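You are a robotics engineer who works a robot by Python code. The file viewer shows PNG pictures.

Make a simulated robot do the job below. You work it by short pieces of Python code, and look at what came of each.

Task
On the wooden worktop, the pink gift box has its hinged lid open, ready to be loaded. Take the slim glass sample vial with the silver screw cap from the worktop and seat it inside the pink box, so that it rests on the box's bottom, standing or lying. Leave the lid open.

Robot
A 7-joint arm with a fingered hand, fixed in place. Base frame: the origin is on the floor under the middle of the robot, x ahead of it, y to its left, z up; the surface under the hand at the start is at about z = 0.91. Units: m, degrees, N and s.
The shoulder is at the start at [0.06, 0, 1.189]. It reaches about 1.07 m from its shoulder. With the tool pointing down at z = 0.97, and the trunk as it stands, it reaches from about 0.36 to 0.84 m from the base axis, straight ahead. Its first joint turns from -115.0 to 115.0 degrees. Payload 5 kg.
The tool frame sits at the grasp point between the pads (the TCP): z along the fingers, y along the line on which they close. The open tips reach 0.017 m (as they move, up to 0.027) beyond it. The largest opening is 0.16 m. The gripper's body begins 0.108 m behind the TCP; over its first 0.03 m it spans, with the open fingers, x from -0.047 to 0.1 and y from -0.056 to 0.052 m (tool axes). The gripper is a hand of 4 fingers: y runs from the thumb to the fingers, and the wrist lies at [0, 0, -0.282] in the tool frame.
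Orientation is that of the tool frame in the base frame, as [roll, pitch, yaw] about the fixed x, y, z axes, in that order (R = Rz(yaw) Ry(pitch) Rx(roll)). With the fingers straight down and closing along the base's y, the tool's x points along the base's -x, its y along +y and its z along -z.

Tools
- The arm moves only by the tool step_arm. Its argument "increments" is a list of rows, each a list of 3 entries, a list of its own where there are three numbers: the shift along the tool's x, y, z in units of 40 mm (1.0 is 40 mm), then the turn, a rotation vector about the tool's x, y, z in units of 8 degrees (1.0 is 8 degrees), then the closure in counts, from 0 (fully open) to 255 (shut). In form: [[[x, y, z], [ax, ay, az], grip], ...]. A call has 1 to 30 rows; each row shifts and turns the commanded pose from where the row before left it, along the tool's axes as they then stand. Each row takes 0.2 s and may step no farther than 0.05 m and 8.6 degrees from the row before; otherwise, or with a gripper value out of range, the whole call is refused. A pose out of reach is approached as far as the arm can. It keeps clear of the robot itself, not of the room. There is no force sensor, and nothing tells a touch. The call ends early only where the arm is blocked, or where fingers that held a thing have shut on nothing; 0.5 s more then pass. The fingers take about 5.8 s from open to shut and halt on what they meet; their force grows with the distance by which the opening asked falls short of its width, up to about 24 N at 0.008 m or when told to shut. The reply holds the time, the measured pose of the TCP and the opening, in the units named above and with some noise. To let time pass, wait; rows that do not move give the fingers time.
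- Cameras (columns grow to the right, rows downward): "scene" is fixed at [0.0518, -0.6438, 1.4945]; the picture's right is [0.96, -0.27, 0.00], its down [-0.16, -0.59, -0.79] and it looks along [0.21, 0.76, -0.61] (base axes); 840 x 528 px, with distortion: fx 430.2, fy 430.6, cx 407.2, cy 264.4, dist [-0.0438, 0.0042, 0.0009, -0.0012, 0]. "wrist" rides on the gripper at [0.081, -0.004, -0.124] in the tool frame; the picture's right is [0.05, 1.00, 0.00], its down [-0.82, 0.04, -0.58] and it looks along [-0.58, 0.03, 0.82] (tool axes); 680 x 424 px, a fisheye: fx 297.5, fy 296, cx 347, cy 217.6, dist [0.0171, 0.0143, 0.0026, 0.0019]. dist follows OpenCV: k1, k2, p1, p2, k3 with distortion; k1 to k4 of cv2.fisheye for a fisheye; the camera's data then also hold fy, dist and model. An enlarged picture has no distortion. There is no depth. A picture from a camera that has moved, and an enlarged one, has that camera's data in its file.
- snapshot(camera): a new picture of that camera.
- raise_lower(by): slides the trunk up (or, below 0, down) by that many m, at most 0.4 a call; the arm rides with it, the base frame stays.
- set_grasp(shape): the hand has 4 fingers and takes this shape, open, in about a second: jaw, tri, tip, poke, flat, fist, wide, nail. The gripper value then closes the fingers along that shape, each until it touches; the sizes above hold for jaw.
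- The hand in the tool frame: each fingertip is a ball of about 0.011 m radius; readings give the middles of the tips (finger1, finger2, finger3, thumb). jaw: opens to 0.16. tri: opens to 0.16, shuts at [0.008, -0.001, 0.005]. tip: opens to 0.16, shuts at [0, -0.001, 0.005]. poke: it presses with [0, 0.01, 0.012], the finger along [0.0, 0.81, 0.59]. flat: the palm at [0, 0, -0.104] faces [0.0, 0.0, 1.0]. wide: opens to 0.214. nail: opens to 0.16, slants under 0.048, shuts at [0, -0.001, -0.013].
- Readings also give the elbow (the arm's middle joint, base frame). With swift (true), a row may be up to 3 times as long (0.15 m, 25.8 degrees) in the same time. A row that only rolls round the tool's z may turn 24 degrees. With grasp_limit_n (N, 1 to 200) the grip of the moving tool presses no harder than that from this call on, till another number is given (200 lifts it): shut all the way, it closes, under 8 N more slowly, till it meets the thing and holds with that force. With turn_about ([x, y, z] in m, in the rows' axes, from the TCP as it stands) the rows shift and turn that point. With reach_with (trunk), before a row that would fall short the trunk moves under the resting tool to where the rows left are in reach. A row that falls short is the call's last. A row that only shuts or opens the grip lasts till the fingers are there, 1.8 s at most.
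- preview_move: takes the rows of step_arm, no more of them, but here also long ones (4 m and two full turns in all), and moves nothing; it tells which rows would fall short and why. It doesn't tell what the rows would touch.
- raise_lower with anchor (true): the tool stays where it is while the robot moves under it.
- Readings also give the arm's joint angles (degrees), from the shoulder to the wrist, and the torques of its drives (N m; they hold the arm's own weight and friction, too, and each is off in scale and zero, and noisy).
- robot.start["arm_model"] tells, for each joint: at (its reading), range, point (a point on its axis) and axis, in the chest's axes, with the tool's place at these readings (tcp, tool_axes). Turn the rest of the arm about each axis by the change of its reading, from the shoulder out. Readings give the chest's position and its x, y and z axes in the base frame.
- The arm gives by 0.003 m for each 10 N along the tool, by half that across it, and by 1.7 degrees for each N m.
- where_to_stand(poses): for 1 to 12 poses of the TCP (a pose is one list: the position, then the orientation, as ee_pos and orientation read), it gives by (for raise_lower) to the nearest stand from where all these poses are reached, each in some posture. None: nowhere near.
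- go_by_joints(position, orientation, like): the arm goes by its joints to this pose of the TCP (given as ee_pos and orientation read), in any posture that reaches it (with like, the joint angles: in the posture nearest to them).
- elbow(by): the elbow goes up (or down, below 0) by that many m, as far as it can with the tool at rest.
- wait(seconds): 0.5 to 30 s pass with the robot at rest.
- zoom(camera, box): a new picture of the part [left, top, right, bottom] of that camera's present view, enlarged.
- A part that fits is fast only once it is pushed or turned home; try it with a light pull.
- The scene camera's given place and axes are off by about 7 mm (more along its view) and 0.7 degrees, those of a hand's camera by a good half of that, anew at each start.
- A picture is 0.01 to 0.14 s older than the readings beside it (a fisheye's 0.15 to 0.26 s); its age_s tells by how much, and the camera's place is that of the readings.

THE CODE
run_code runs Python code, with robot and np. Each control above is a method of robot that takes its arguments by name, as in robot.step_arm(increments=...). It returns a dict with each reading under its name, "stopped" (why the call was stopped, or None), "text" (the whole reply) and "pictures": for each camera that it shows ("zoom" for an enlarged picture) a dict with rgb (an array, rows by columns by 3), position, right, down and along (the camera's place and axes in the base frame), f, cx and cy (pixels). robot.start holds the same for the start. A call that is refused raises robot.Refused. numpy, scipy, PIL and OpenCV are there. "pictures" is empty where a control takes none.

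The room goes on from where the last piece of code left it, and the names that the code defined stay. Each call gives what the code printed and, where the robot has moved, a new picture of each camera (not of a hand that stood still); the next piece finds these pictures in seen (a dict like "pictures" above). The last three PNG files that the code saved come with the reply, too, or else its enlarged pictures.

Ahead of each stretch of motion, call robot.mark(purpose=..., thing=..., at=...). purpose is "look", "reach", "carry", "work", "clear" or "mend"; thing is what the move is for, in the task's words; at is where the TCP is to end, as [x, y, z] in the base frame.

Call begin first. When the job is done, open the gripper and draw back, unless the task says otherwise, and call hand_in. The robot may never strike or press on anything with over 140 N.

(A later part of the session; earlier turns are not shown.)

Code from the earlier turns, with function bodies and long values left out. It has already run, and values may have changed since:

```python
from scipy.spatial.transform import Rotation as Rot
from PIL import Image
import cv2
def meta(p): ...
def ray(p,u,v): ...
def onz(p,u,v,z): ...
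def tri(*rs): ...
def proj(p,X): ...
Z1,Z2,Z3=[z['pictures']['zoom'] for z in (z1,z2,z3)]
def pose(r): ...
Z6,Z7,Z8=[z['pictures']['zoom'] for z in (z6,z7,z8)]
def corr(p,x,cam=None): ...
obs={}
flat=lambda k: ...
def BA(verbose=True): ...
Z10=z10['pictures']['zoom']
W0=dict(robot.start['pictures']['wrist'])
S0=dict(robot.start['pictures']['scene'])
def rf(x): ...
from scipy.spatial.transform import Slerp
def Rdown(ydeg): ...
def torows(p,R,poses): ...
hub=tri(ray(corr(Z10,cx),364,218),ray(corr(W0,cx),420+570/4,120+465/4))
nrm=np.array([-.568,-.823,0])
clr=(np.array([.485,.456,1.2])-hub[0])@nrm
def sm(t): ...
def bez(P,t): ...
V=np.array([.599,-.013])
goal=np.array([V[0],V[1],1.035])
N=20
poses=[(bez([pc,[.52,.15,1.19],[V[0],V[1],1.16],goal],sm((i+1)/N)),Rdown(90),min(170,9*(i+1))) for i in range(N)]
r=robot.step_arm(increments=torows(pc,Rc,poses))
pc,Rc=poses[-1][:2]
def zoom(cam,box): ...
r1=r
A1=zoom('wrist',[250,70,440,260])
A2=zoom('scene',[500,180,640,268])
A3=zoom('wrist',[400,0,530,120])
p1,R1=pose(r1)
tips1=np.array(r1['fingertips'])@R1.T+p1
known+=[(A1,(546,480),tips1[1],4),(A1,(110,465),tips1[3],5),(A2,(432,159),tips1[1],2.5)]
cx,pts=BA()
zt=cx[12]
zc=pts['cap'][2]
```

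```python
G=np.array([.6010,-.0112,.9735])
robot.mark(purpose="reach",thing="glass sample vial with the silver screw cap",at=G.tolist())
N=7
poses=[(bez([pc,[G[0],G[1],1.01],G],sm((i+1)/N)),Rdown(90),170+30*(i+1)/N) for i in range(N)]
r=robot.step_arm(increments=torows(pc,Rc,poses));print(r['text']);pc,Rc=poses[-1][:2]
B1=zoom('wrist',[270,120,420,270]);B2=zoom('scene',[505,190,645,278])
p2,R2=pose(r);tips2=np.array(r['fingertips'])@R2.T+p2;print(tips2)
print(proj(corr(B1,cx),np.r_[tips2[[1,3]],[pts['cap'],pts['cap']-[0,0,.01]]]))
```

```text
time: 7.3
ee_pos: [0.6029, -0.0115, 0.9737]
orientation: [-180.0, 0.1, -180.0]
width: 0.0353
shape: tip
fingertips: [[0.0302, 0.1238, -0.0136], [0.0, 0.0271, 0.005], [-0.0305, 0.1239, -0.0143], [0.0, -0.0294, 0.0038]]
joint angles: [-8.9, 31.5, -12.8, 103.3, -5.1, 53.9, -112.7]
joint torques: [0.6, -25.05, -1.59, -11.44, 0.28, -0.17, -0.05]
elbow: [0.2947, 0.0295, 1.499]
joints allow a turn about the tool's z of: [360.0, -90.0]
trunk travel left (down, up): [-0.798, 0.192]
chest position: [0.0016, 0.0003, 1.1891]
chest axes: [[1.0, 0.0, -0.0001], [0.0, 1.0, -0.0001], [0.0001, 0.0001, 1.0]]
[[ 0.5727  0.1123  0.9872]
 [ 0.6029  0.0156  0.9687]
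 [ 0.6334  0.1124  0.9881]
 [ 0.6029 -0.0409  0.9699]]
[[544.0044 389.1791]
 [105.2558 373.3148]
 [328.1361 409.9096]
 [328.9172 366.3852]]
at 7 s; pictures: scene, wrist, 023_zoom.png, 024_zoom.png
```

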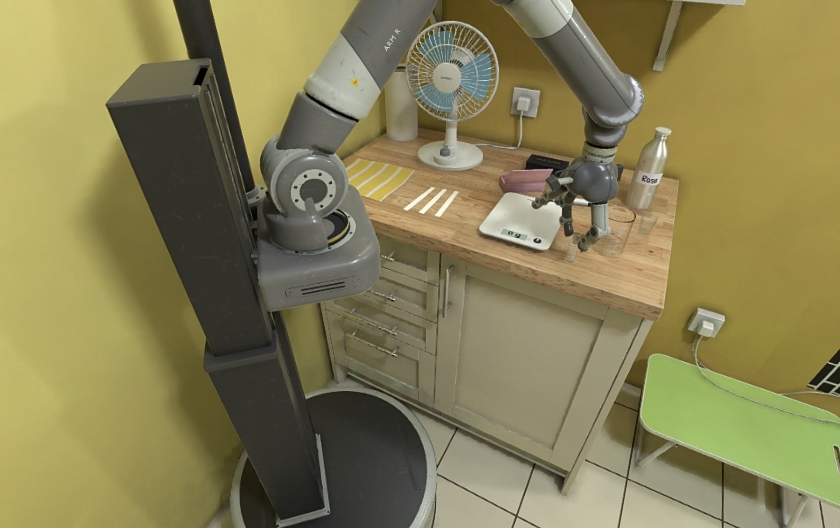

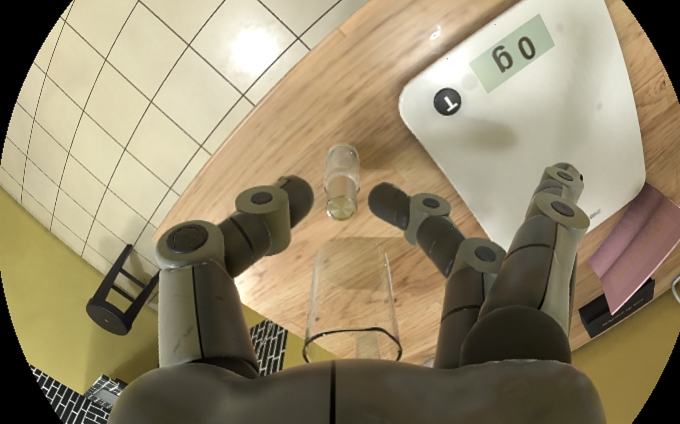

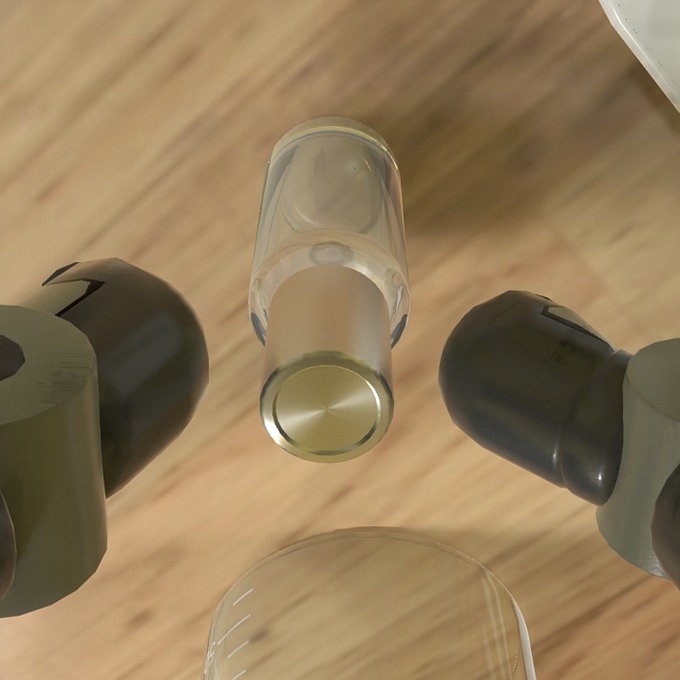

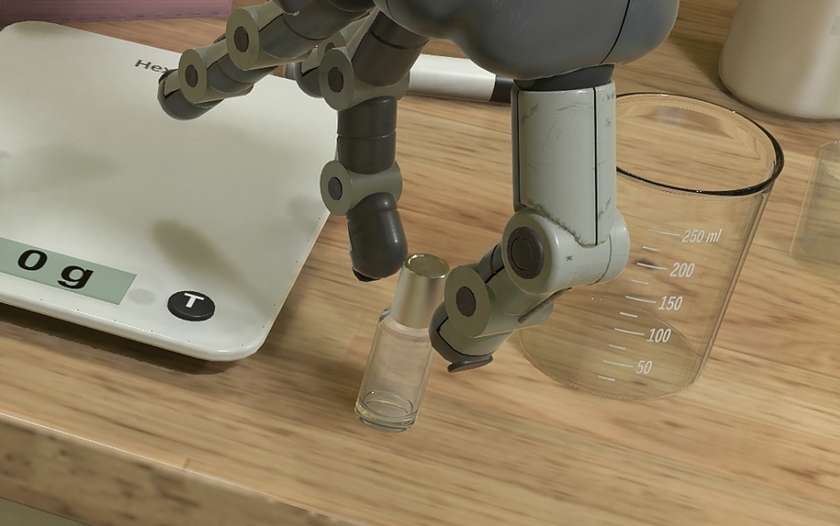

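```python
for i in range(3):
    s_=robot.snapshot(camera='wrist');print(s_['text'],s_['pictures']['wrist']['position']-Rc@np.array([.081,-.004,-.124]))
print(B1['position']-Rc@np.array([.081,-.004,-.124]), A1['position']-Rc@np.array([.081,-.004,-.124]),Z3['position']-Rc@np.array([.081,-.004,-.124]))
B1=zoom('wrist',[270,120,420,270])
print(proj(corr(B2,cx),np.r_[tips2[[1,3]],[pts['cap'],pts['cap']-[0,0,.01]]]))
print(tri(ray(corr(B1,cx),327,407),ray(corr(B2,cx),426.5,265)))
```

```text
taken [ 0.6019 -0.0119  0.9733]
taken [ 0.6019 -0.0119  0.9733]
taken [ 0.6019 -0.0119  0.9733]
[ 0.6019 -0.0119  0.9733] [ 0.6003 -0.014   1.0347] [0.4407 0.3197 1.211 ]
[[382.168  246.0476]
 [471.1748 327.6253]
 [426.9272 265.4247]
 [420.5018 288.1357]]
(array([ 0.6007, -0.0126,  0.9788]), [np.float64(9.944646028184303e-05), np.float64(9.944646028171359e-05)])
at 7 s; pictures: 029_zoom.png
```

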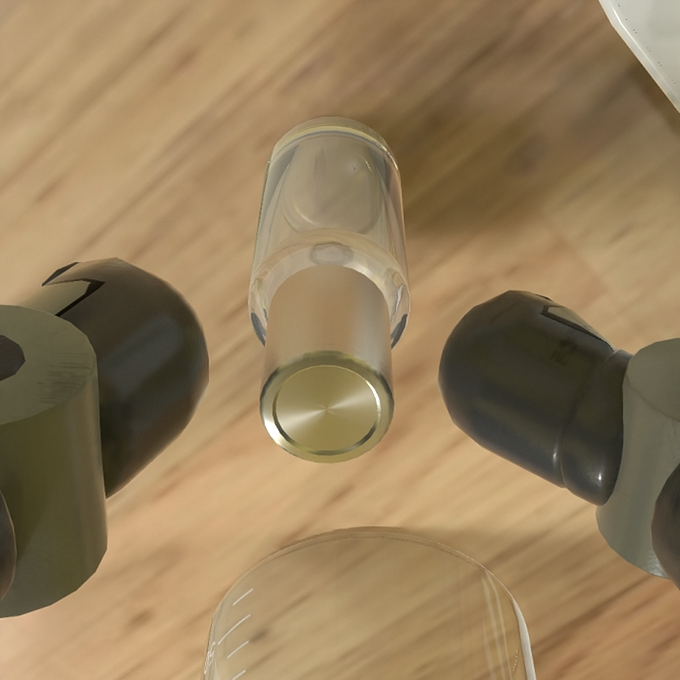

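```python
G=np.array([.6002,-.0112,.9735])
poses=[(G,Rc,210),(G,Rc,255)]
r=robot.step_arm(increments=torows(pc,Rc,poses),grasp_limit_n=6);print(r['text']);pc,Rc=poses[-1][:2]
C1=zoom('wrist',[270,120,420,270]);C2=zoom('scene',[505,190,645,278])
```

```text
time: 9.4
ee_pos: [0.6007, -0.011, 0.9734]
orientation: [-180.0, 0.1, -180.0]
width: 0.0117
shape: tip
fingertips: [[0.0303, 0.113, -0.0064], [0.0001, 0.0159, 0.0057], [-0.03, 0.112, -0.0061], [-0.0004, -0.0187, 0.0045]]
joint angles: [-9.0, 31.4, -12.8, 103.5, -5.0, 53.8, -112.7]
joint torques: [0.09, -25.47, -1.23, -11.46, 0.12, 0.01, -0.02]
elbow: [0.2935, 0.0314, 1.4983]
joints allow a turn about the tool's z of: [360.0, -90.0]
trunk travel left (down, up): [-0.798, 0.192]
chest position: [0.0016, 0.0003, 1.1891]
chest axes: [[1.0, 0.0, 0.0], [0.0, 1.0, -0.0001], [0.0, 0.0001, 1.0]]
at 9 s; pictures: scene, wrist, 031_zoom.png, 032_zoom.png
```

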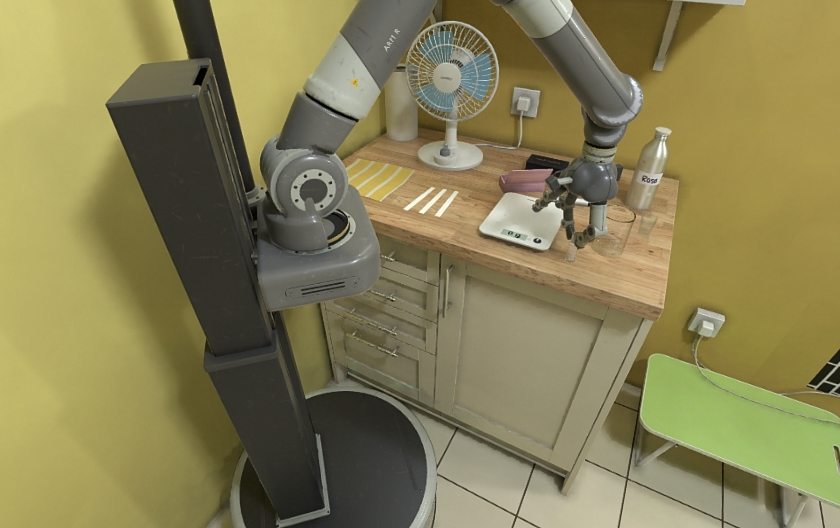

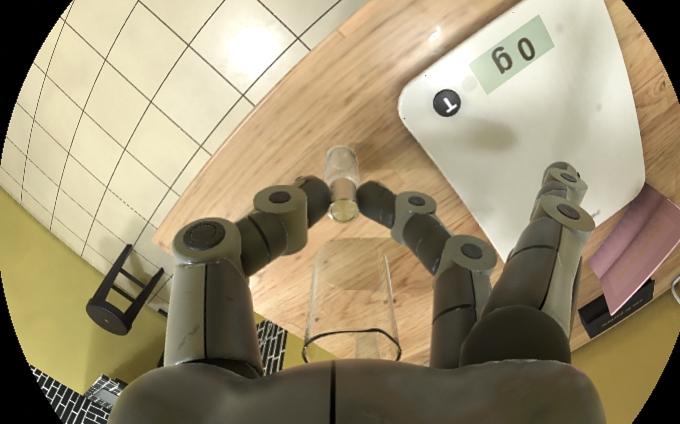

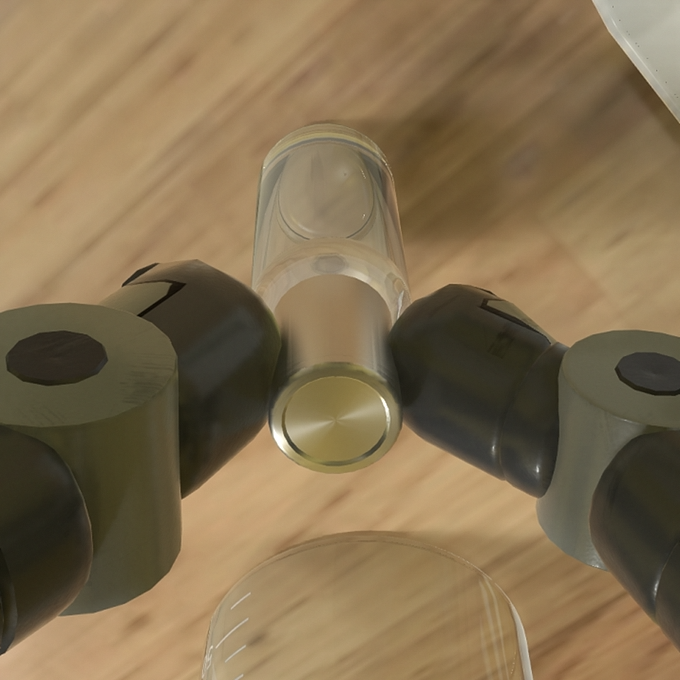

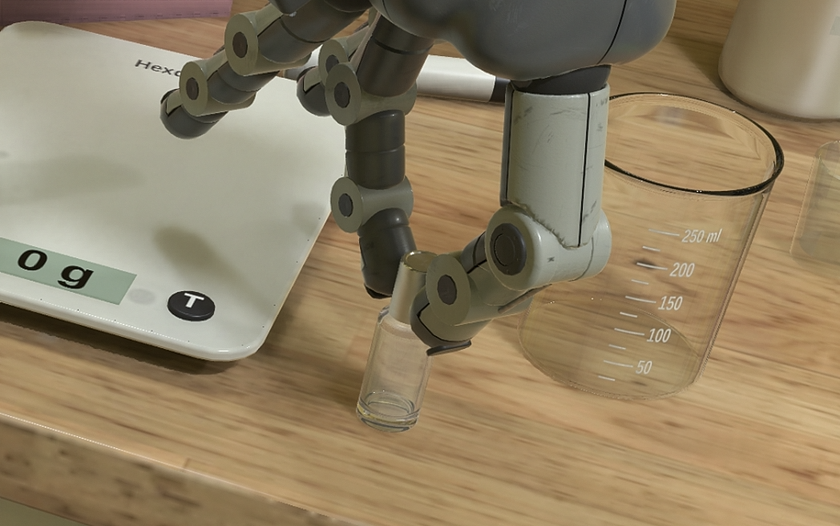

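```python
zr=0.9397
cor=np.array([onz(corr(Z3,cx),*uv,zr) for uv in [(307,219),(441,250),(366,465),(248,442)]]);bc=cor.mean(0)
ax=(cor[2]+cor[3]-cor[0]-cor[1]);ya=np.degrees(np.arctan2(ax[1],ax[0]));print(cor,bc,ya)
Rb=Rdown(ya);T=bc+Rb[:,0]*.002+Rb[:,1]*.001;T[2]=.9755
robot.mark(purpose="carry",thing="glass sample vial with the silver screw cap",at=T.tolist())
poses=[(G+[0,0,h],Rc,255) for h in (.003,.009,.016,.02)]
r=robot.step_arm(increments=torows(pc,Rc,poses));print(r['text']);pc,Rc=poses[-1][:2]
D1=zoom('wrist',[270,120,420,270]);D2=zoom('scene',[505,190,645,278])
```

```text
[[0.5908 0.3067 0.9397]
 [0.6018 0.3592 0.9397]
 [0.7149 0.3362 0.9397]
 [0.7044 0.2841 0.9397]] [0.6529 0.3215 0.9397] -11.361943894572349
time: 10.6
ee_pos: [0.6003, -0.0115, 0.9924]
orientation: [-180.0, 0.1, -180.0]
width: 0.0123
shape: tip
fingertips: [[0.0304, 0.0959, 0.0041], [0.0001, 0.0159, 0.0057], [-0.0306, 0.096, 0.0039], [-0.0004, -0.0187, 0.0045]]
joint angles: [-9.2, 29.6, -13.0, 103.1, -6.4, 56.4, -112.9]
joint torques: [-0.22, -24.29, -0.98, -12.25, 0.02, 0.0, -0.01]
elbow: [0.2824, 0.0271, 1.5074]
joints allow a turn about the tool's z of: [360.0, -90.0]
trunk travel left (down, up): [-0.798, 0.192]
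chest position: [0.0016, 0.0002, 1.189]
chest axes: [[1.0, 0.0, -0.0001], [0.0, 1.0, 0.0], [0.0001, 0.0, 1.0]]
at 11 s; pictures: scene, wrist, 035_zoom.png, 036_zoom.png
```

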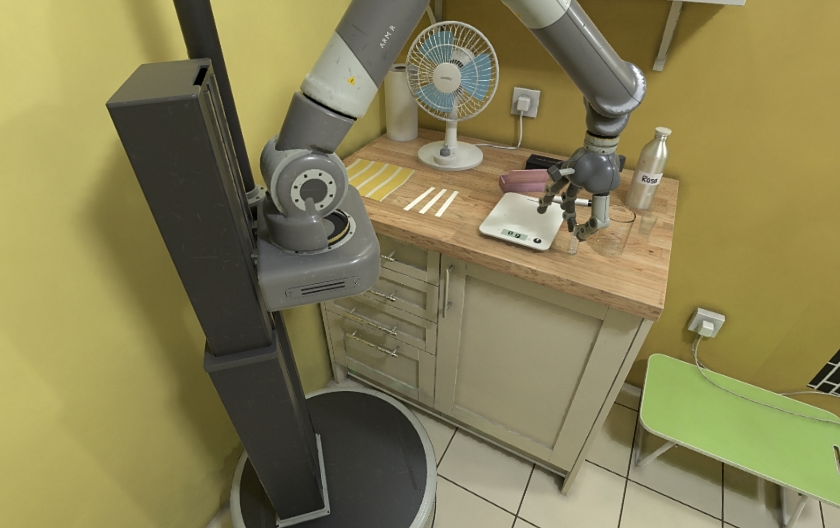

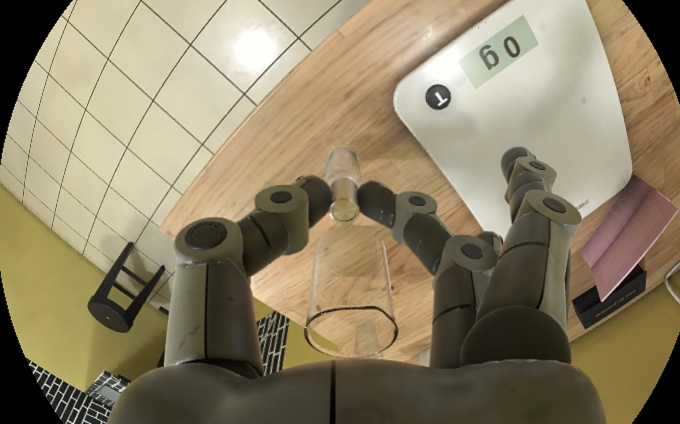

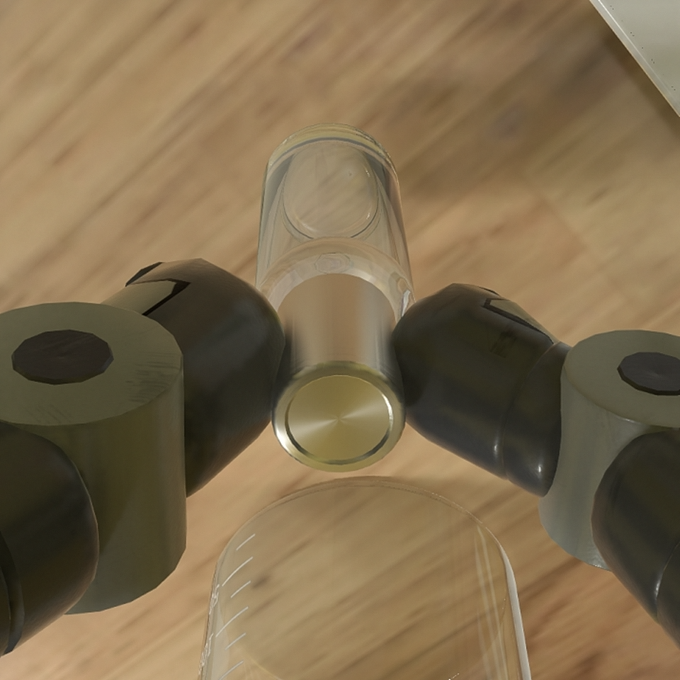

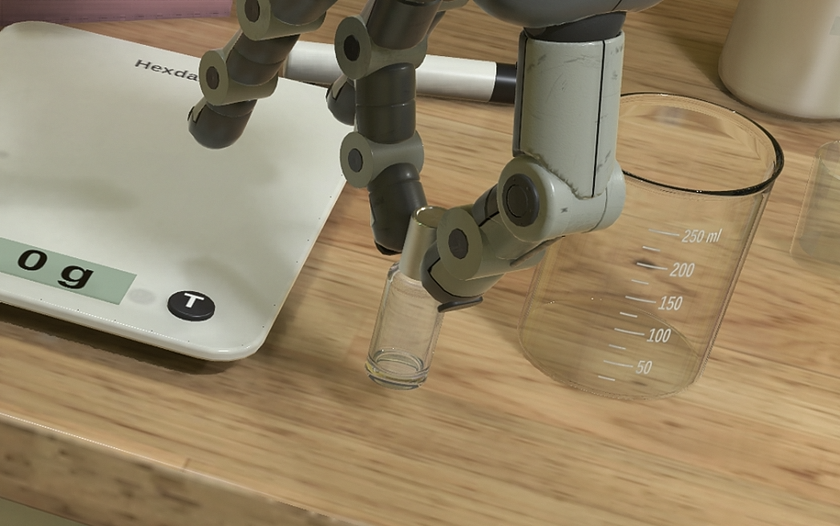

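```python
yb=ya+25;Rp=Rdown(yb)
T=bc+Rb[:,0]*.004+Rp[:,1]*.001;T[2]=.9755
robot.mark(purpose="carry",thing="glass sample vial with the silver screw cap",at=T.tolist())
H=np.array([T[0],T[1],1.025])
N=28
CP=[pc,[pc[0],pc[1],1.09],[.605,.14,1.13],[T[0],T[1]+.005,1.16],[T[0],T[1],1.11],H]
poses=[]
for i in range(N):
    t=(i+1)/N;u=.5*t+.5*sm(t) if t<.5 else None
    u=sm(t)
    poses.append((bez(CP,u),Rdown(90+(yb-90)*sm(np.clip((t-.2)/.65,0,1))),255))
for q,Q,g in poses: print(q,round(np.degrees(np.arctan2(Q[1,1],Q[0,1]))),round((q-bc)@Rb[:,0],3))
assert all(q[2]-.063>1.02 for q,Q,g in poses if -.1<(q-bc)@Rb[:,0]<-.03)
r=robot.step_arm(increments=torows(pc,Rc,poses));print(r['text']);pc,Rc=poses[-1][:2]
E1=zoom('wrist',[230,60,460,270]);E2=zoom('scene',[470,125,610,213])
```

```text
[ 0.6002 -0.0112  0.9953] 90 -0.337
[ 0.6002 -0.0109  1.0004] 90 -0.336
[ 0.6003 -0.0097  1.0084] 90 -0.335
[ 0.6004 -0.0068  1.0186] 90 -0.332
[ 0.6007 -0.0012  1.0304] 90 -0.327
[0.6014 0.0079 1.0433] 90 -0.318
[0.6025 0.0211 1.0565] 89 -0.304
[0.6043 0.0387 1.0697] 86 -0.287
[0.6067 0.0606 1.0824] 83 -0.265
[0.6099 0.0864 1.0939] 79 -0.239
[0.6139 0.115  1.1041] 74 -0.21
[0.6186 0.1454 1.1124] 68 -0.179
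[0.6237 0.1762 1.1186] 62 -0.148
[0.629  0.2061 1.1225] 56 -0.118
[0.6342 0.2337 1.1237] 50 -0.09
[0.6391 0.2581 1.1222] 44 -0.065
[0.6434 0.2785 1.1182] 38 -0.044
[0.647  0.2948 1.1117] 32 -0.027
[0.6498 0.3068 1.1031] 27 -0.015
[0.6519 0.3152 1.0928] 22 -0.006
[0.6532 0.3205 1.0815] 19 -0.001
[0.654  0.3235 1.0697] 16 0.002
[0.6544 0.3249 1.0581] 14 0.004
[0.6546 0.3255 1.0474] 14 0.004
[0.6547 0.3257 1.0382] 14 0.004
[0.6547 0.3257 1.0311] 14 0.004
[0.6547 0.3257 1.0266] 14 0.004
[0.6547 0.3257 1.025 ] 14 0.004
time: 16.3
ee_pos: [0.6492, 0.3001, 1.0891]
orientation: [179.3, 0.1, 109.1]
width: 0.0123
shape: tip
fingertips: [[0.0304, 0.0959, 0.0041], [0.0001, 0.0159, 0.0057], [-0.0306, 0.096, 0.0039], [-0.0004, -0.0187, 0.0045]]
joint angles: [-41.3, 41.0, -23.9, 70.4, -8.2, 84.3, -25.9]
joint torques: [0.16, -29.46, -2.56, -13.21, 0.29, -0.38, 0.05]
elbow: [0.2815, 0.1739, 1.4555]
joints allow a turn about the tool's z of: [270.0, -160.0]
trunk travel left (down, up): [-0.798, 0.192]
chest position: [0.0018, -0.0, 1.1886]
chest axes: [[1.0, 0.0009, 0.0001], [-0.0009, 1.0, 0.0002], [-0.0001, -0.0002, 1.0]]
stopped in row 23: the arm was blocked; the commanded pose is now the measured one
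at 16 s; pictures: scene, wrist, 039_zoom.png, 040_zoom.png
```

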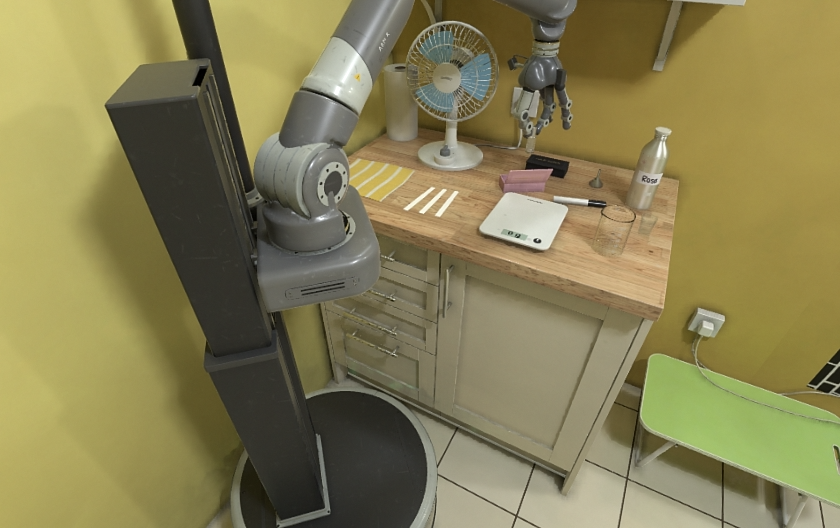

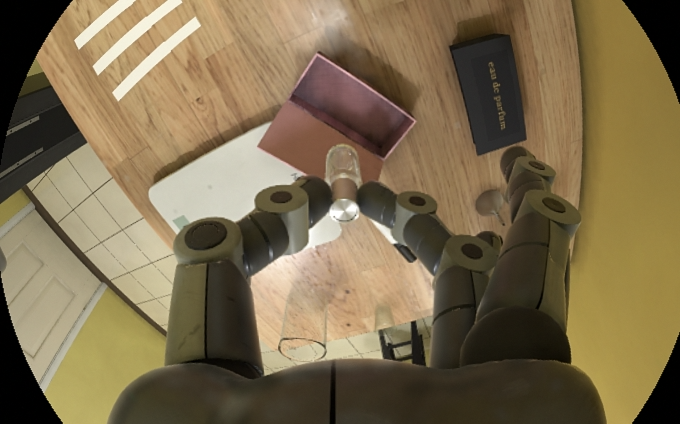

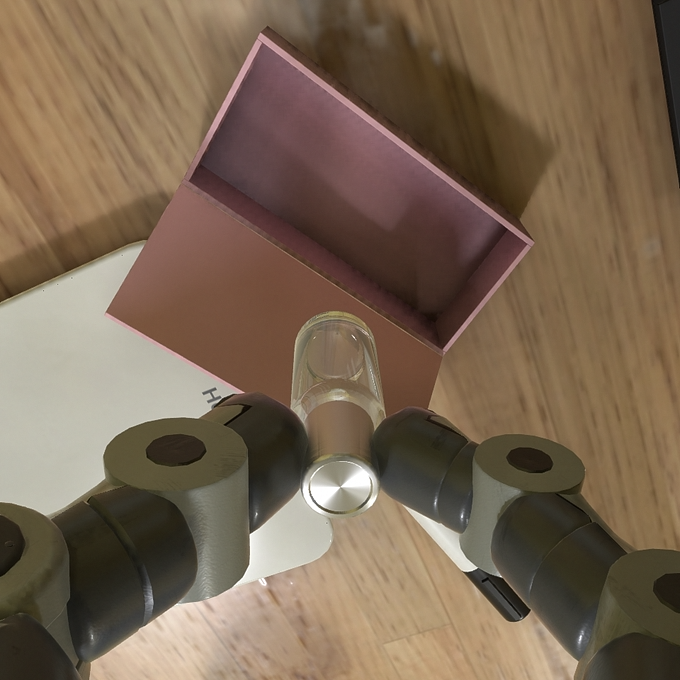

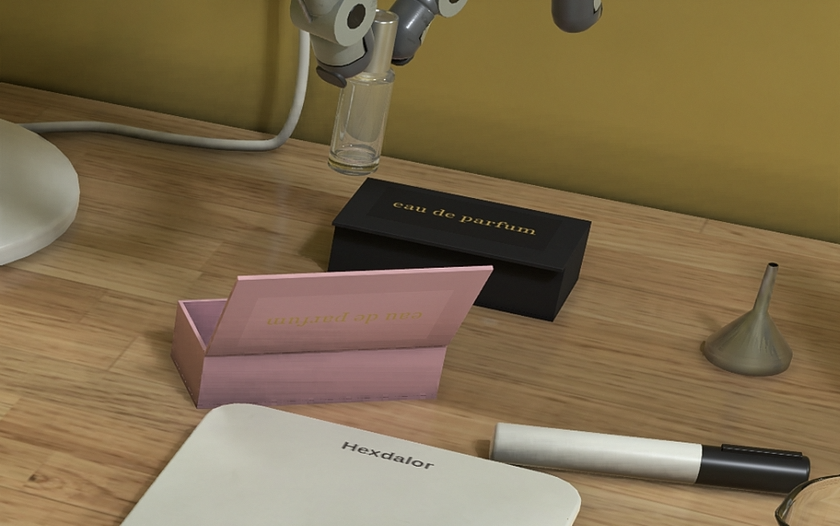

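```python
r3=r
F1=zoom('scene',[390,0,630,150]);F2=zoom('scene',[620,0,780,100]);F3=zoom('scene',[400,0,500,63])
for P in (F1,F2,F3): print(meta(P))
```

```text
{'position': array([ 0.0518, -0.6438,  1.4945]), 'right': array([ 0.9642, -0.2652,  0.    ]), 'down': array([-0.1624, -0.5906, -0.7904]), 'along': array([ 0.2096,  0.7621, -0.6126]), 'f': 1431.4, 'cx': 65.7, 'cy': 907.5, 'age_s': 0.089, 'cam': 'scene'}
{'position': array([ 0.0518, -0.6438,  1.4945]), 'right': array([ 0.9642, -0.2652,  0.    ]), 'down': array([-0.1624, -0.5906, -0.7904]), 'along': array([ 0.2096,  0.7621, -0.6126]), 'f': 2029.1, 'cx': -1021.2, 'cy': 1316.2, 'age_s': 0.089, 'cam': 'scene'}
{'position': array([ 0.0518, -0.6438,  1.4945]), 'right': array([ 0.9642, -0.2652,  0.    ]), 'down': array([-0.1624, -0.5906, -0.7904]), 'along': array([ 0.2096,  0.7621, -0.6126]), 'f': 3410.0, 'cx': 72.0, 'cy': 2138.3, 'age_s': 0.089, 'cam': 'scene'}
at 16 s; pictures: 042_zoom.png, 043_zoom.png, 044_zoom.png
```

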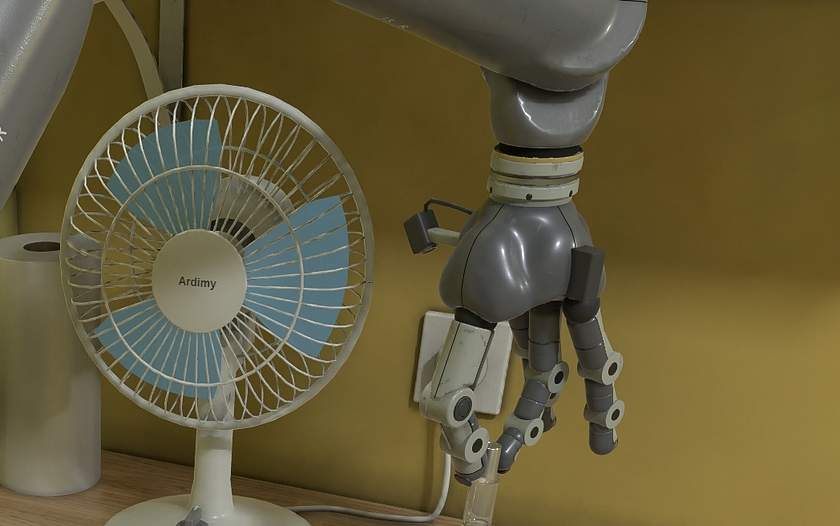

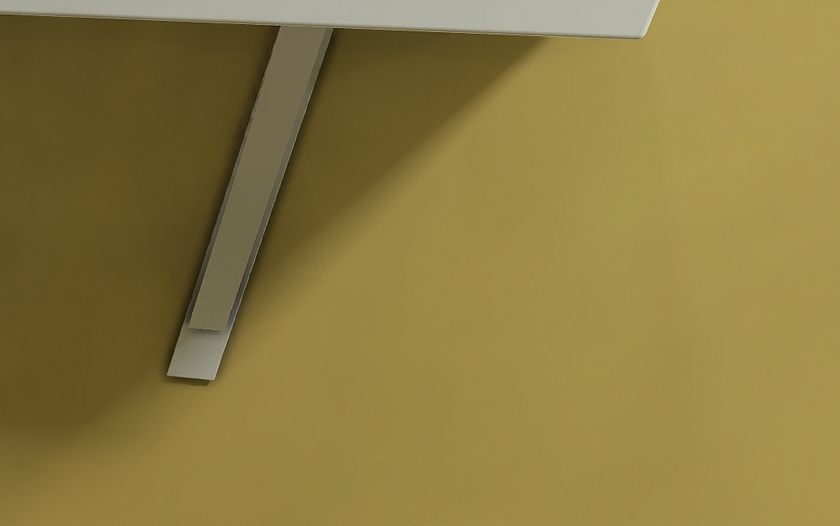

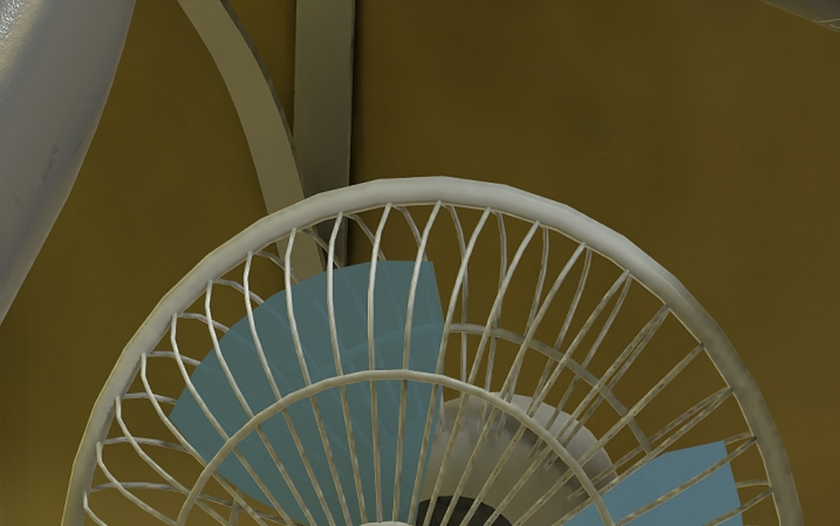

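```python
wa=onz(corr(E2,cx),0,82,zt);wb=onz(corr(E2,cx),840,246,zt);wt=(wb-wa)/np.linalg.norm(wb-wa);wn=np.array([wt[1],-wt[0],0]);print(wa,wb,wt,wn)
print('worktop right end s',(onz(corr(Z1,cx),815,0,zt)-wa)@wt)
for d in (.15,.2,.22,.25,.28,.3):
    out=[]
    for uv in [(0,14),(642,38)]:
        o,dd=ray(corr(F2,cx),*uv);X=o+dd*(d-(o-wa)@wn)/(dd@wn);out.append((X,round((X-wa)@wt,3)))
    print(d,out)
for uv in [(167,376),(214,380)]:
    o,dd=ray(corr(F2,cx),*uv);X=o+dd*(0.004-(o-wa)@wn)/(dd@wn);print('bracket',X,(X-wa)@wt)
AM=robot.start['arm_model']
def fk(q,chest=(0.0016,0.0002,1.1888)):
    P=np.array(AM['point']+[AM['tcp']],float);A=np.array(AM['axis'],float);A/=np.linalg.norm(A,axis=1)[:,None];Rt=np.array(AM['tool_axes']).T
    for i in range(7):
        M=Rot.from_rotvec(A[i]*np.radians(q[i]-AM['at'][i])).as_matrix()
        P[i+1:]=(P[i+1:]-P[i])@M.T+P[i];A[i+1:]=A[i+1:]@M.T;Rt=M@Rt
    return P+np.array(chest),A,Rt
P_,A_,Rt=fk(r3['joint angles']);print(P_,A_,(P_-wa)@wn)
print('target dist from wall',(T-wa)@wn)
for i,(q,Q,g) in enumerate(poses): print(i+1,round((q-wa)@wn,3),round(q[2]+.282,3))
E1c=corr(E1,cx)
cor2=np.array([onz(E1c,*uv,zr) for uv in [(183,181),(261,34),(535,242),(444,354)]]);print(cor2,cor2.mean(0))
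d=np.abs(seen['scene']['rgb'].astype(int)-S0['rgb'].astype(int)).max(2)
Image.fromarray(np.clip(d*4,0,255).astype('uint8')[0:300,330:780]).resize((1350,900)).save('d.png')
```

```text
[0.6534 0.7102 0.9106] [0.9909 0.37   0.9106] [ 0.7044 -0.7098  0.    ] [-0.7098 -0.7044  0.    ]
worktop right end s 0.6687134617388062
0.15 [(array([0.8263, 0.3229, 1.3805]), np.float64(0.397)), (array([1.0063, 0.1416, 1.3815]), np.float64(0.652))]
0.2 [(array([0.7949, 0.2836, 1.3852]), np.float64(0.403)), (array([0.9676, 0.1096, 1.3861]), np.float64(0.648))]
0.22 [(array([0.7824, 0.2678, 1.387 ]), np.float64(0.405)), (array([0.9521, 0.0968, 1.388 ]), np.float64(0.646))]
0.25 [(array([0.7635, 0.2442, 1.3898]), np.float64(0.408)), (array([0.9289, 0.0776, 1.3907]), np.float64(0.643))]
0.28 [(array([0.7447, 0.2206, 1.3926]), np.float64(0.412)), (array([0.9057, 0.0584, 1.3935]), np.float64(0.64))]
0.3 [(array([0.7322, 0.2049, 1.3945]), np.float64(0.414)), (array([0.8902, 0.0456, 1.3953]), np.float64(0.639))]
bracket [1.0119 0.3431 1.2018] 0.5130967545385509
bracket [1.0284 0.3265 1.2022] 0.5365064886461309
[[ 0.0616  0.      1.0889]
 [ 0.0616 -0.      1.1889]
 [ 0.1188  0.0502  1.2764]
 [ 0.2833  0.1735  1.4571]
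 [ 0.4052  0.2238  1.454 ]
 [ 0.6472  0.3006  1.3706]
 [ 0.6482  0.3008  1.3006]
 [ 0.651   0.3014  1.089 ]] [[ 0.      0.0002 -1.    ]
 [-0.66    0.7512  0.0001]
 [ 0.4929  0.4329  0.7547]
 [-0.3737  0.8887 -0.2657]
 [ 0.9056  0.2876 -0.3119]
 [ 0.1078  0.8614 -0.4964]
 [ 0.0132  0.0028 -0.9999]] [0.9203 0.9203 0.8443 0.6407 0.5187 0.2928 0.292  0.2896]
target dist from wall 0.26986145585536564
1 0.546 1.277
2 0.546 1.282
3 0.545 1.29
4 0.543 1.301
5 0.538 1.312
6 0.532 1.325
7 0.521 1.339
8 0.508 1.352
9 0.491 1.364
10 0.47 1.376
11 0.447 1.386
12 0.423 1.394
13 0.397 1.401
14 0.372 1.404
15 0.349 1.406
16 0.329 1.404
17 0.311 1.4
18 0.297 1.394
19 0.287 1.385
20 0.279 1.375
21 0.275 1.363
22 0.272 1.352
23 0.271 1.34
24 0.27 1.329
25 0.27 1.32
26 0.27 1.313
27 0.27 1.309
28 0.27 1.307
[[0.5911 0.3039 0.9397]
 [0.6023 0.3561 0.9397]
 [0.717  0.3322 0.9397]
 [0.7058 0.2795 0.9397]] [0.6541 0.3179 0.9397]
at 16 s; pictures: d.png
```

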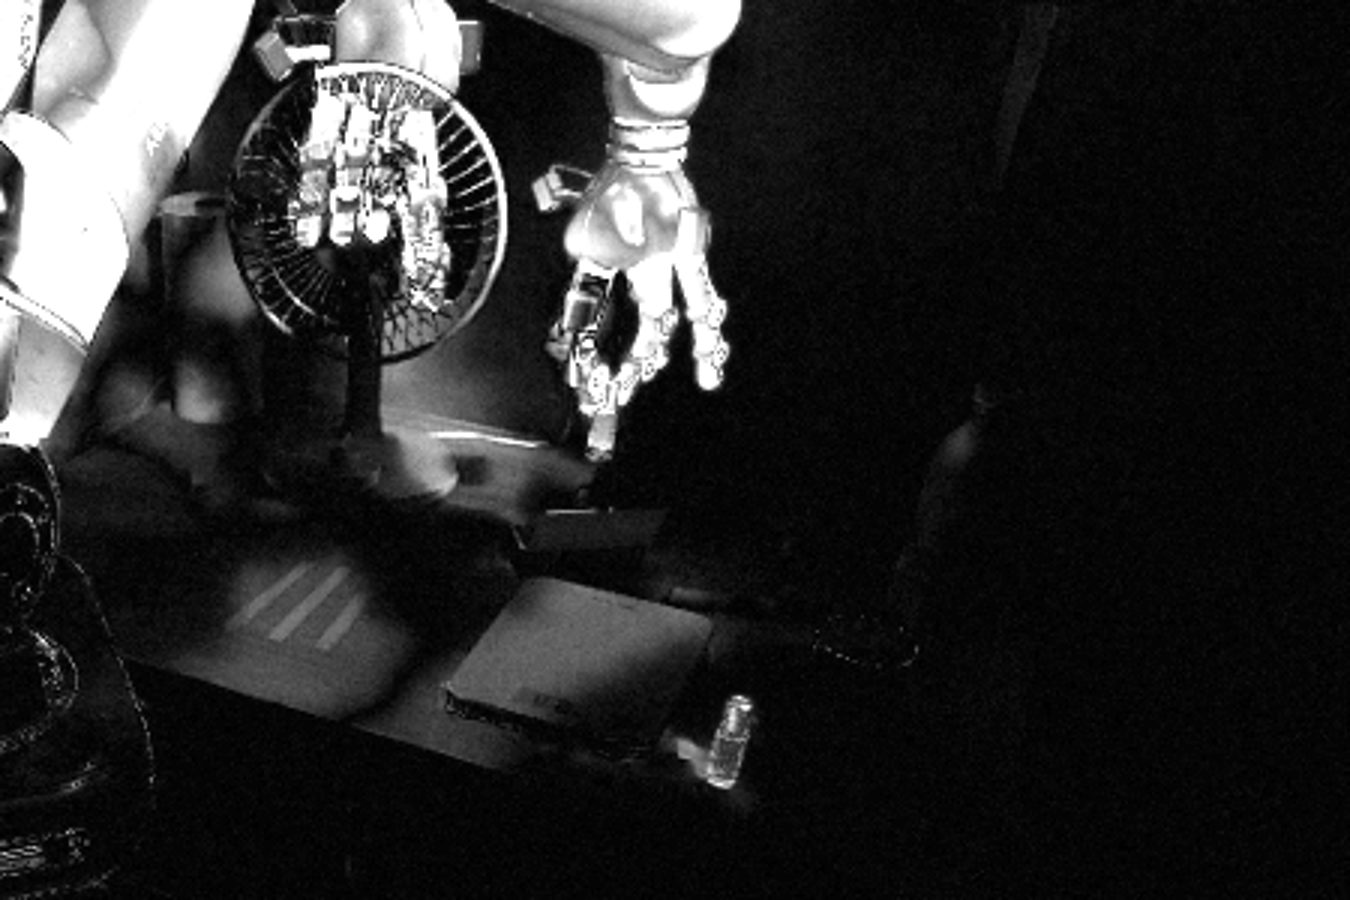

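```python
E3=zoom('wrist',[230,60,460,270]);print(meta(E3)['position'],meta(E1)['position'],np.abs(E3['rgb'].astype(int)-E1['rgb']).mean())
F4=zoom('scene',[370,10,560,180])
g=lambda P,b:cv2.cvtColor(P['rgb'],cv2.COLOR_RGB2GRAY)[b[1]:b[3],b[0]:b[2]].astype('float32')
print('fan shift',cv2.phaseCorrelate(g(Z10,(235,235,410,360)),g(F4,(235,235,410,360))))
p3,R3=pose(r3)
xb,ab=Rb[:,0],Rb[:,1]
bcm=(bc+cor2.mean(0))/2
print('now lateral, along',(p3-bcm)@xb,(p3-bcm)@ab)
def B(l,a,z): q=bcm+xb*l+ab*a;q[2]=z;return q
l0,a0=(p3-bcm)@xb,(p3-bcm)@ab
CP=[p3,B(l0-.006,-.02,1.085),B(l0-.002,-.034,1.04),B(-.002,-.03,1.035),B(0.001,-.028,1.018)]
N=12;Rp=Rdown(ya+12)
sl=Slerp([0,1],Rot.from_matrix([R3,Rp]))
poses=[(bez(CP,sm((i+1)/N)),sl(sm(np.clip(((i+1)/N-.15)/.85,0,1))).as_matrix(),255) for i in range(N)]
for q,Q,g_ in poses:
    w=q-Q[:,2]*.282;l=(q-bcm)@xb
    print(q,'wrist d,z',round((w-wa)@wn,3),round(w[2],3),'vial-lid',round((l-.011+.0265)*.857+(q[2]-.063-.94)*.516,3))
```

```text
[0.6175 0.3765 1.2127] [0.6175 0.3765 1.2127] 7.0980197520184545
fan shift ((0.044425538595305625, 0.4119344889915624), 0.7998331046210395)
now lateral, along -0.020094334898754878 -0.0003526270788901477
[0.6476 0.3    1.0887] wrist d,z 0.296 1.371 vial-lid 0.04
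[0.6434 0.2998 1.0867] wrist d,z 0.299 1.369 vial-lid 0.038
[0.6377 0.3002 1.0817] wrist d,z 0.303 1.364 vial-lid 0.035
[0.6318 0.3016 1.0734] wrist d,z 0.306 1.355 vial-lid 0.031
[0.6269 0.3046 1.0628] wrist d,z 0.307 1.345 vial-lid 0.027
[0.6238 0.3089 1.0517] wrist d,z 0.305 1.334 vial-lid 0.024
[0.6227 0.3139 1.0418] wrist d,z 0.302 1.324 vial-lid 0.023
[0.6231 0.3188 1.0338] wrist d,z 0.298 1.316 vial-lid 0.023
[0.6243 0.3227 1.0276] wrist d,z 0.294 1.31 vial-lid 0.023
[0.6254 0.325  1.0227] wrist d,z 0.291 1.305 vial-lid 0.023
[0.626  0.326  1.0193] wrist d,z 0.29 1.301 vial-lid 0.022
[0.6263 0.3262 1.018 ] wrist d,z 0.29 1.3 vial-lid 0.022
at 16 s; pictures: 045_zoom.png, 046_zoom.png
```

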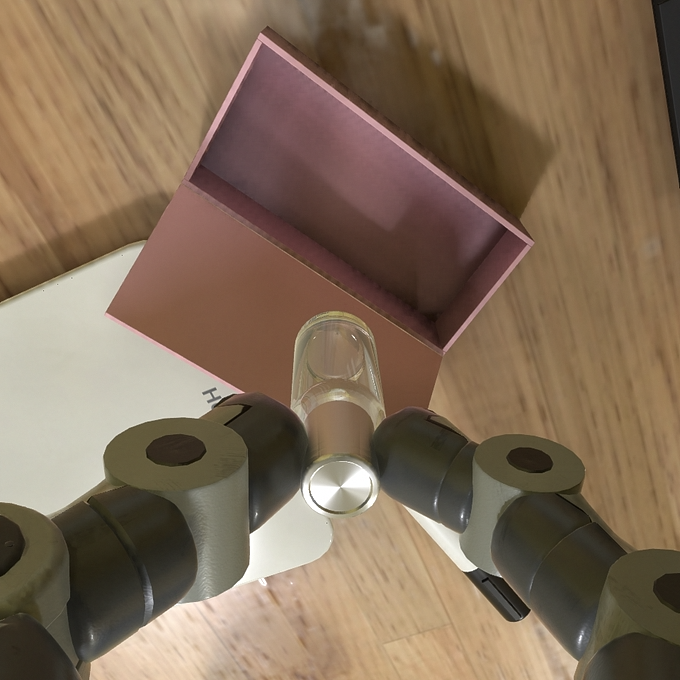

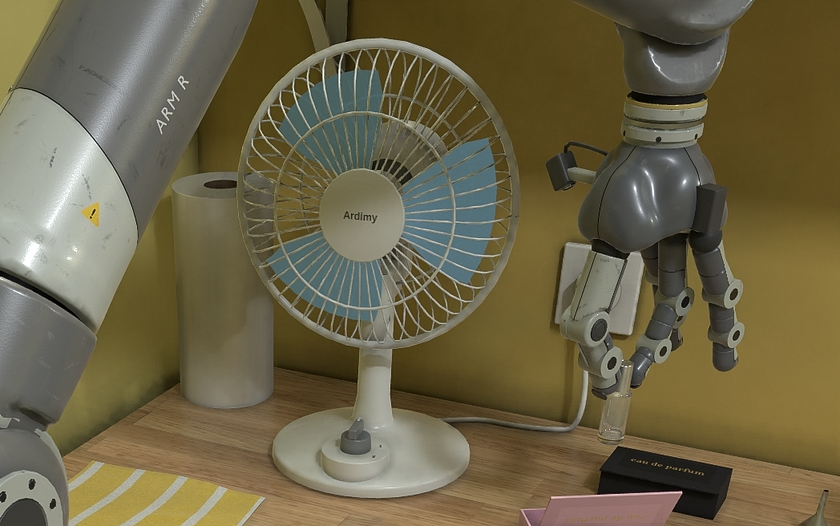

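```python
robot.mark(purpose="mend",thing="glass sample vial with the silver screw cap",at=poses[-1][0].tolist())
r=robot.step_arm(increments=torows(p3,R3,poses));print(r['text']);pc,Rc=poses[-1][:2]
r4=r
G1=zoom('wrist',[250,60,470,260]);G2=zoom('scene',[465,125,605,213])
```

```text
time: 19.0
ee_pos: [0.6264, 0.3292, 1.0162]
orientation: [180.0, 0.0, 91.0]
width: 0.0123
shape: tip
fingertips: [[0.0304, 0.0959, 0.0041], [0.0001, 0.0159, 0.0057], [-0.0306, 0.096, 0.0039], [-0.0004, -0.0187, 0.0045]]
joint angles: [-46.2, 44.8, -26.2, 75.9, -0.8, 75.4, -4.4]
joint torques: [0.68, -30.3, -3.53, -13.04, 0.11, -0.28, -0.11]
elbow: [0.2781, 0.2012, 1.4398]
joints allow a turn about the tool's z of: [250.0, -190.0]
trunk travel left (down, up): [-0.798, 0.192]
chest position: [0.0015, 0.0004, 1.1886]
chest axes: [[1.0, 0.0, 0.0], [0.0, 1.0, -0.0002], [0.0, 0.0002, 1.0]]
at 19 s; pictures: scene, wrist, 048_zoom.png, 049_zoom.png
```

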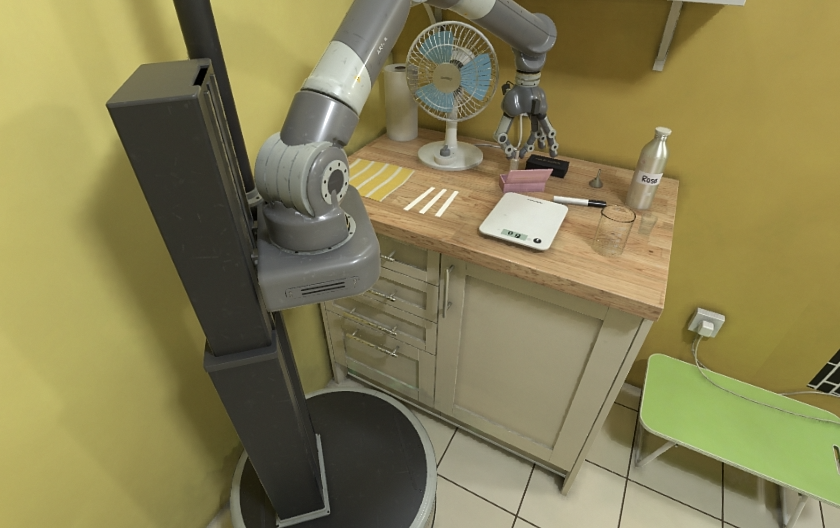

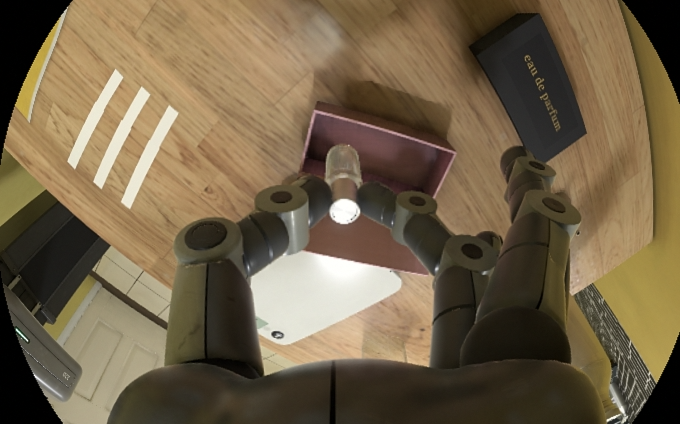

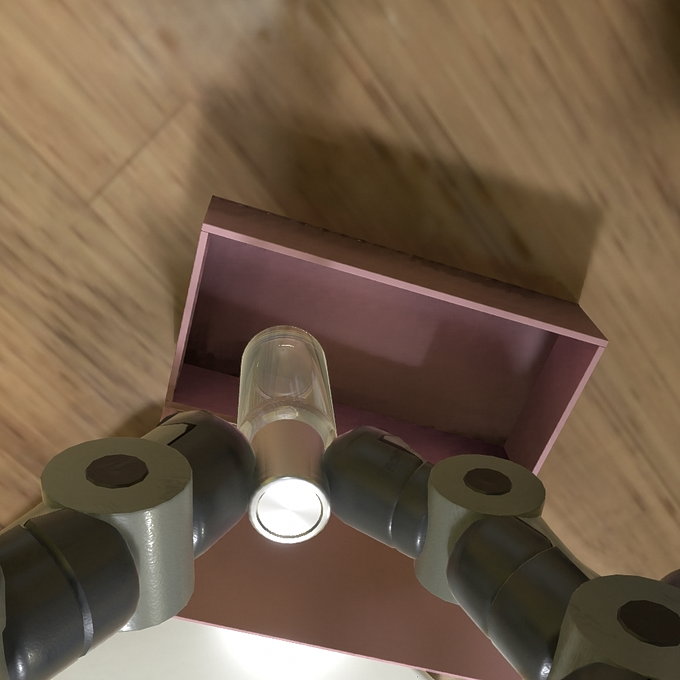

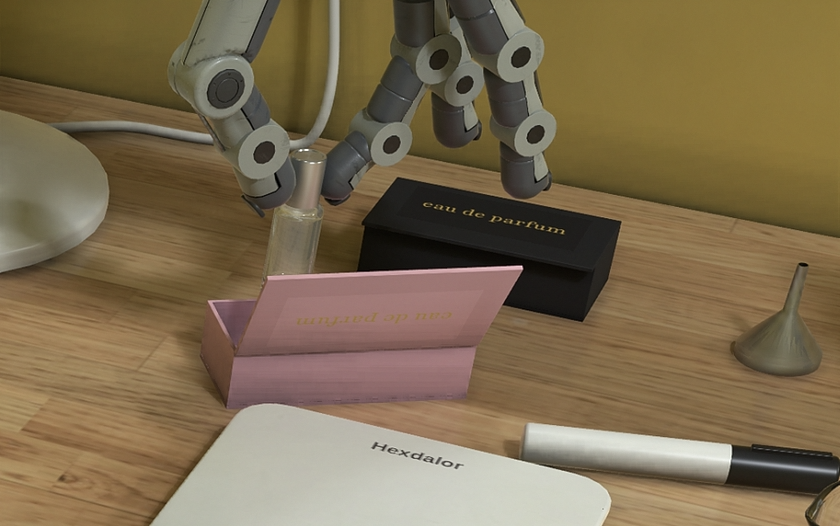

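```python
G1c,G2c=corr(G1,cx),corr(G2,cx);Z3c=corr(Z3,cx)
p4,R4=pose(r4)
print('fk tcp',fk(r4['joint angles'])[0][-1],'at grasp',fk([-9.0,31.4,-12.8,103.5,-5.0,53.8,-112.7])[0][-1])
print('cam tcp',G1['position']-R4@np.array([.081,-.004,-.124]),C1['position']-Rdown(90)@np.array([.081,-.004,-.124]))
fn=tri(ray(G1c,202,225),ray(G2c,208,300),ray(Z3c,441,250));ff=tri(ray(G1c,608,343),ray(Z3c,366,465));print(fn,ff)
print('rim on z',onz(G1c,202,225,zr),onz(G1c,608,343,zr),'bottom',onz(G1c,212,195,zt),onz(G1c,579,303,zt))
cap=tri(ray(G1c,290,510),ray(G2c,309,156));print('cap',cap,'lat,along',(cap[0]-bc)@xb,(cap[0]-bc)@ab)
f0=onz(G1c,202,225,zr)
for z in (.911,.913,.915,.918):
    print(z,[(round((onz(G1c,*uv,z)-f0)@xb,4),round((onz(G1c,*uv,z)-f0)@ab,4)) for uv in [(184,363),(503,444)]])
print('inner rim',[(round((onz(G1c,*uv,zr)-f0)@xb,4),round((onz(G1c,*uv,zr)-f0)@ab,4)) for uv in [(209,233),(599,347)]])
f1=cor2[1]
print('E1 inner rim',[(round((onz(E1c,*uv,zr)-f1)@xb,4),round((onz(E1c,*uv,zr)-f1)@ab,4)) for uv in [(189,180),(263,42),(527,243),(442,347)]])
for z in (.911,.913,.915,.918):
    print(z,[(round((onz(E1c,*uv,z)-f1)@xb,4),round((onz(E1c,*uv,z)-f1)@ab,4)) for uv in [(199,164),(507,230),(435,322)]])
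G3=zoom('wrist',[270,120,420,270])
Image.fromarray(np.hstack([C1['rgb'],G3['rgb']])).save('e.png')
```

```text
fk tcp [0.6275 0.3284 1.0169] at grasp [ 0.6024 -0.0108  0.9729]
cam tcp [0.6252 0.329  1.0187] [ 0.6012 -0.011   0.9735]
(array([0.6012, 0.359 , 0.9405]), [np.float64(6.073906322777901e-05), np.float64(5.6439639011624606e-05), np.float64(8.282949730203633e-05)]) (array([0.7152, 0.3358, 0.9401]), [np.float64(0.000687426088209886), np.float64(0.0006874260882096653)])
rim on z [0.6011 0.3588 0.9397] [0.716  0.3351 0.9397] bottom [0.6013 0.3595 0.9106] [0.716  0.3362 0.9106]
cap (array([0.6262, 0.3284, 1.0234]), [np.float64(0.00014773105865287608), np.float64(0.00014773105865290655)]) lat,along 0.001446588493715646 -0.02761978181361733
0.911 [(np.float64(-0.0524), np.float64(0.0023)), (np.float64(-0.0522), np.float64(0.1151))]
0.913 [(np.float64(-0.0514), np.float64(0.0023)), (np.float64(-0.0513), np.float64(0.1142))]
0.915 [(np.float64(-0.0505), np.float64(0.0024)), (np.float64(-0.0503), np.float64(0.1133))]
0.918 [(np.float64(-0.0491), np.float64(0.0024)), (np.float64(-0.0489), np.float64(0.112))]
inner rim [(np.float64(-0.0015), np.float64(0.0022)), (np.float64(-0.0024), np.float64(0.1155))]
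E1 inner rim [(np.float64(-0.0519), np.float64(0.0009)), (np.float64(-0.0015), np.float64(0.0016)), (np.float64(-0.0028), np.float64(0.1149)), (np.float64(-0.0528), np.float64(0.1141))]
0.911 [(np.float64(-0.0528), np.float64(0.0007)), (np.float64(-0.0065), np.float64(0.1155)), (np.float64(-0.0535), np.float64(0.1151))]
0.913 [(np.float64(-0.0523), np.float64(0.0008)), (np.float64(-0.0063), np.float64(0.1148)), (np.float64(-0.053), np.float64(0.1144))]
0.915 [(np.float64(-0.0518), np.float64(0.0008)), (np.float64(-0.0061), np.float64(0.1142)), (np.float64(-0.0525), np.float64(0.1137))]
0.918 [(np.float64(-0.051), np.float64(0.0009)), (np.float64(-0.0057), np.float64(0.1131)), (np.float64(-0.0517), np.float64(0.1127))]
at 19 s; pictures: e.png
```

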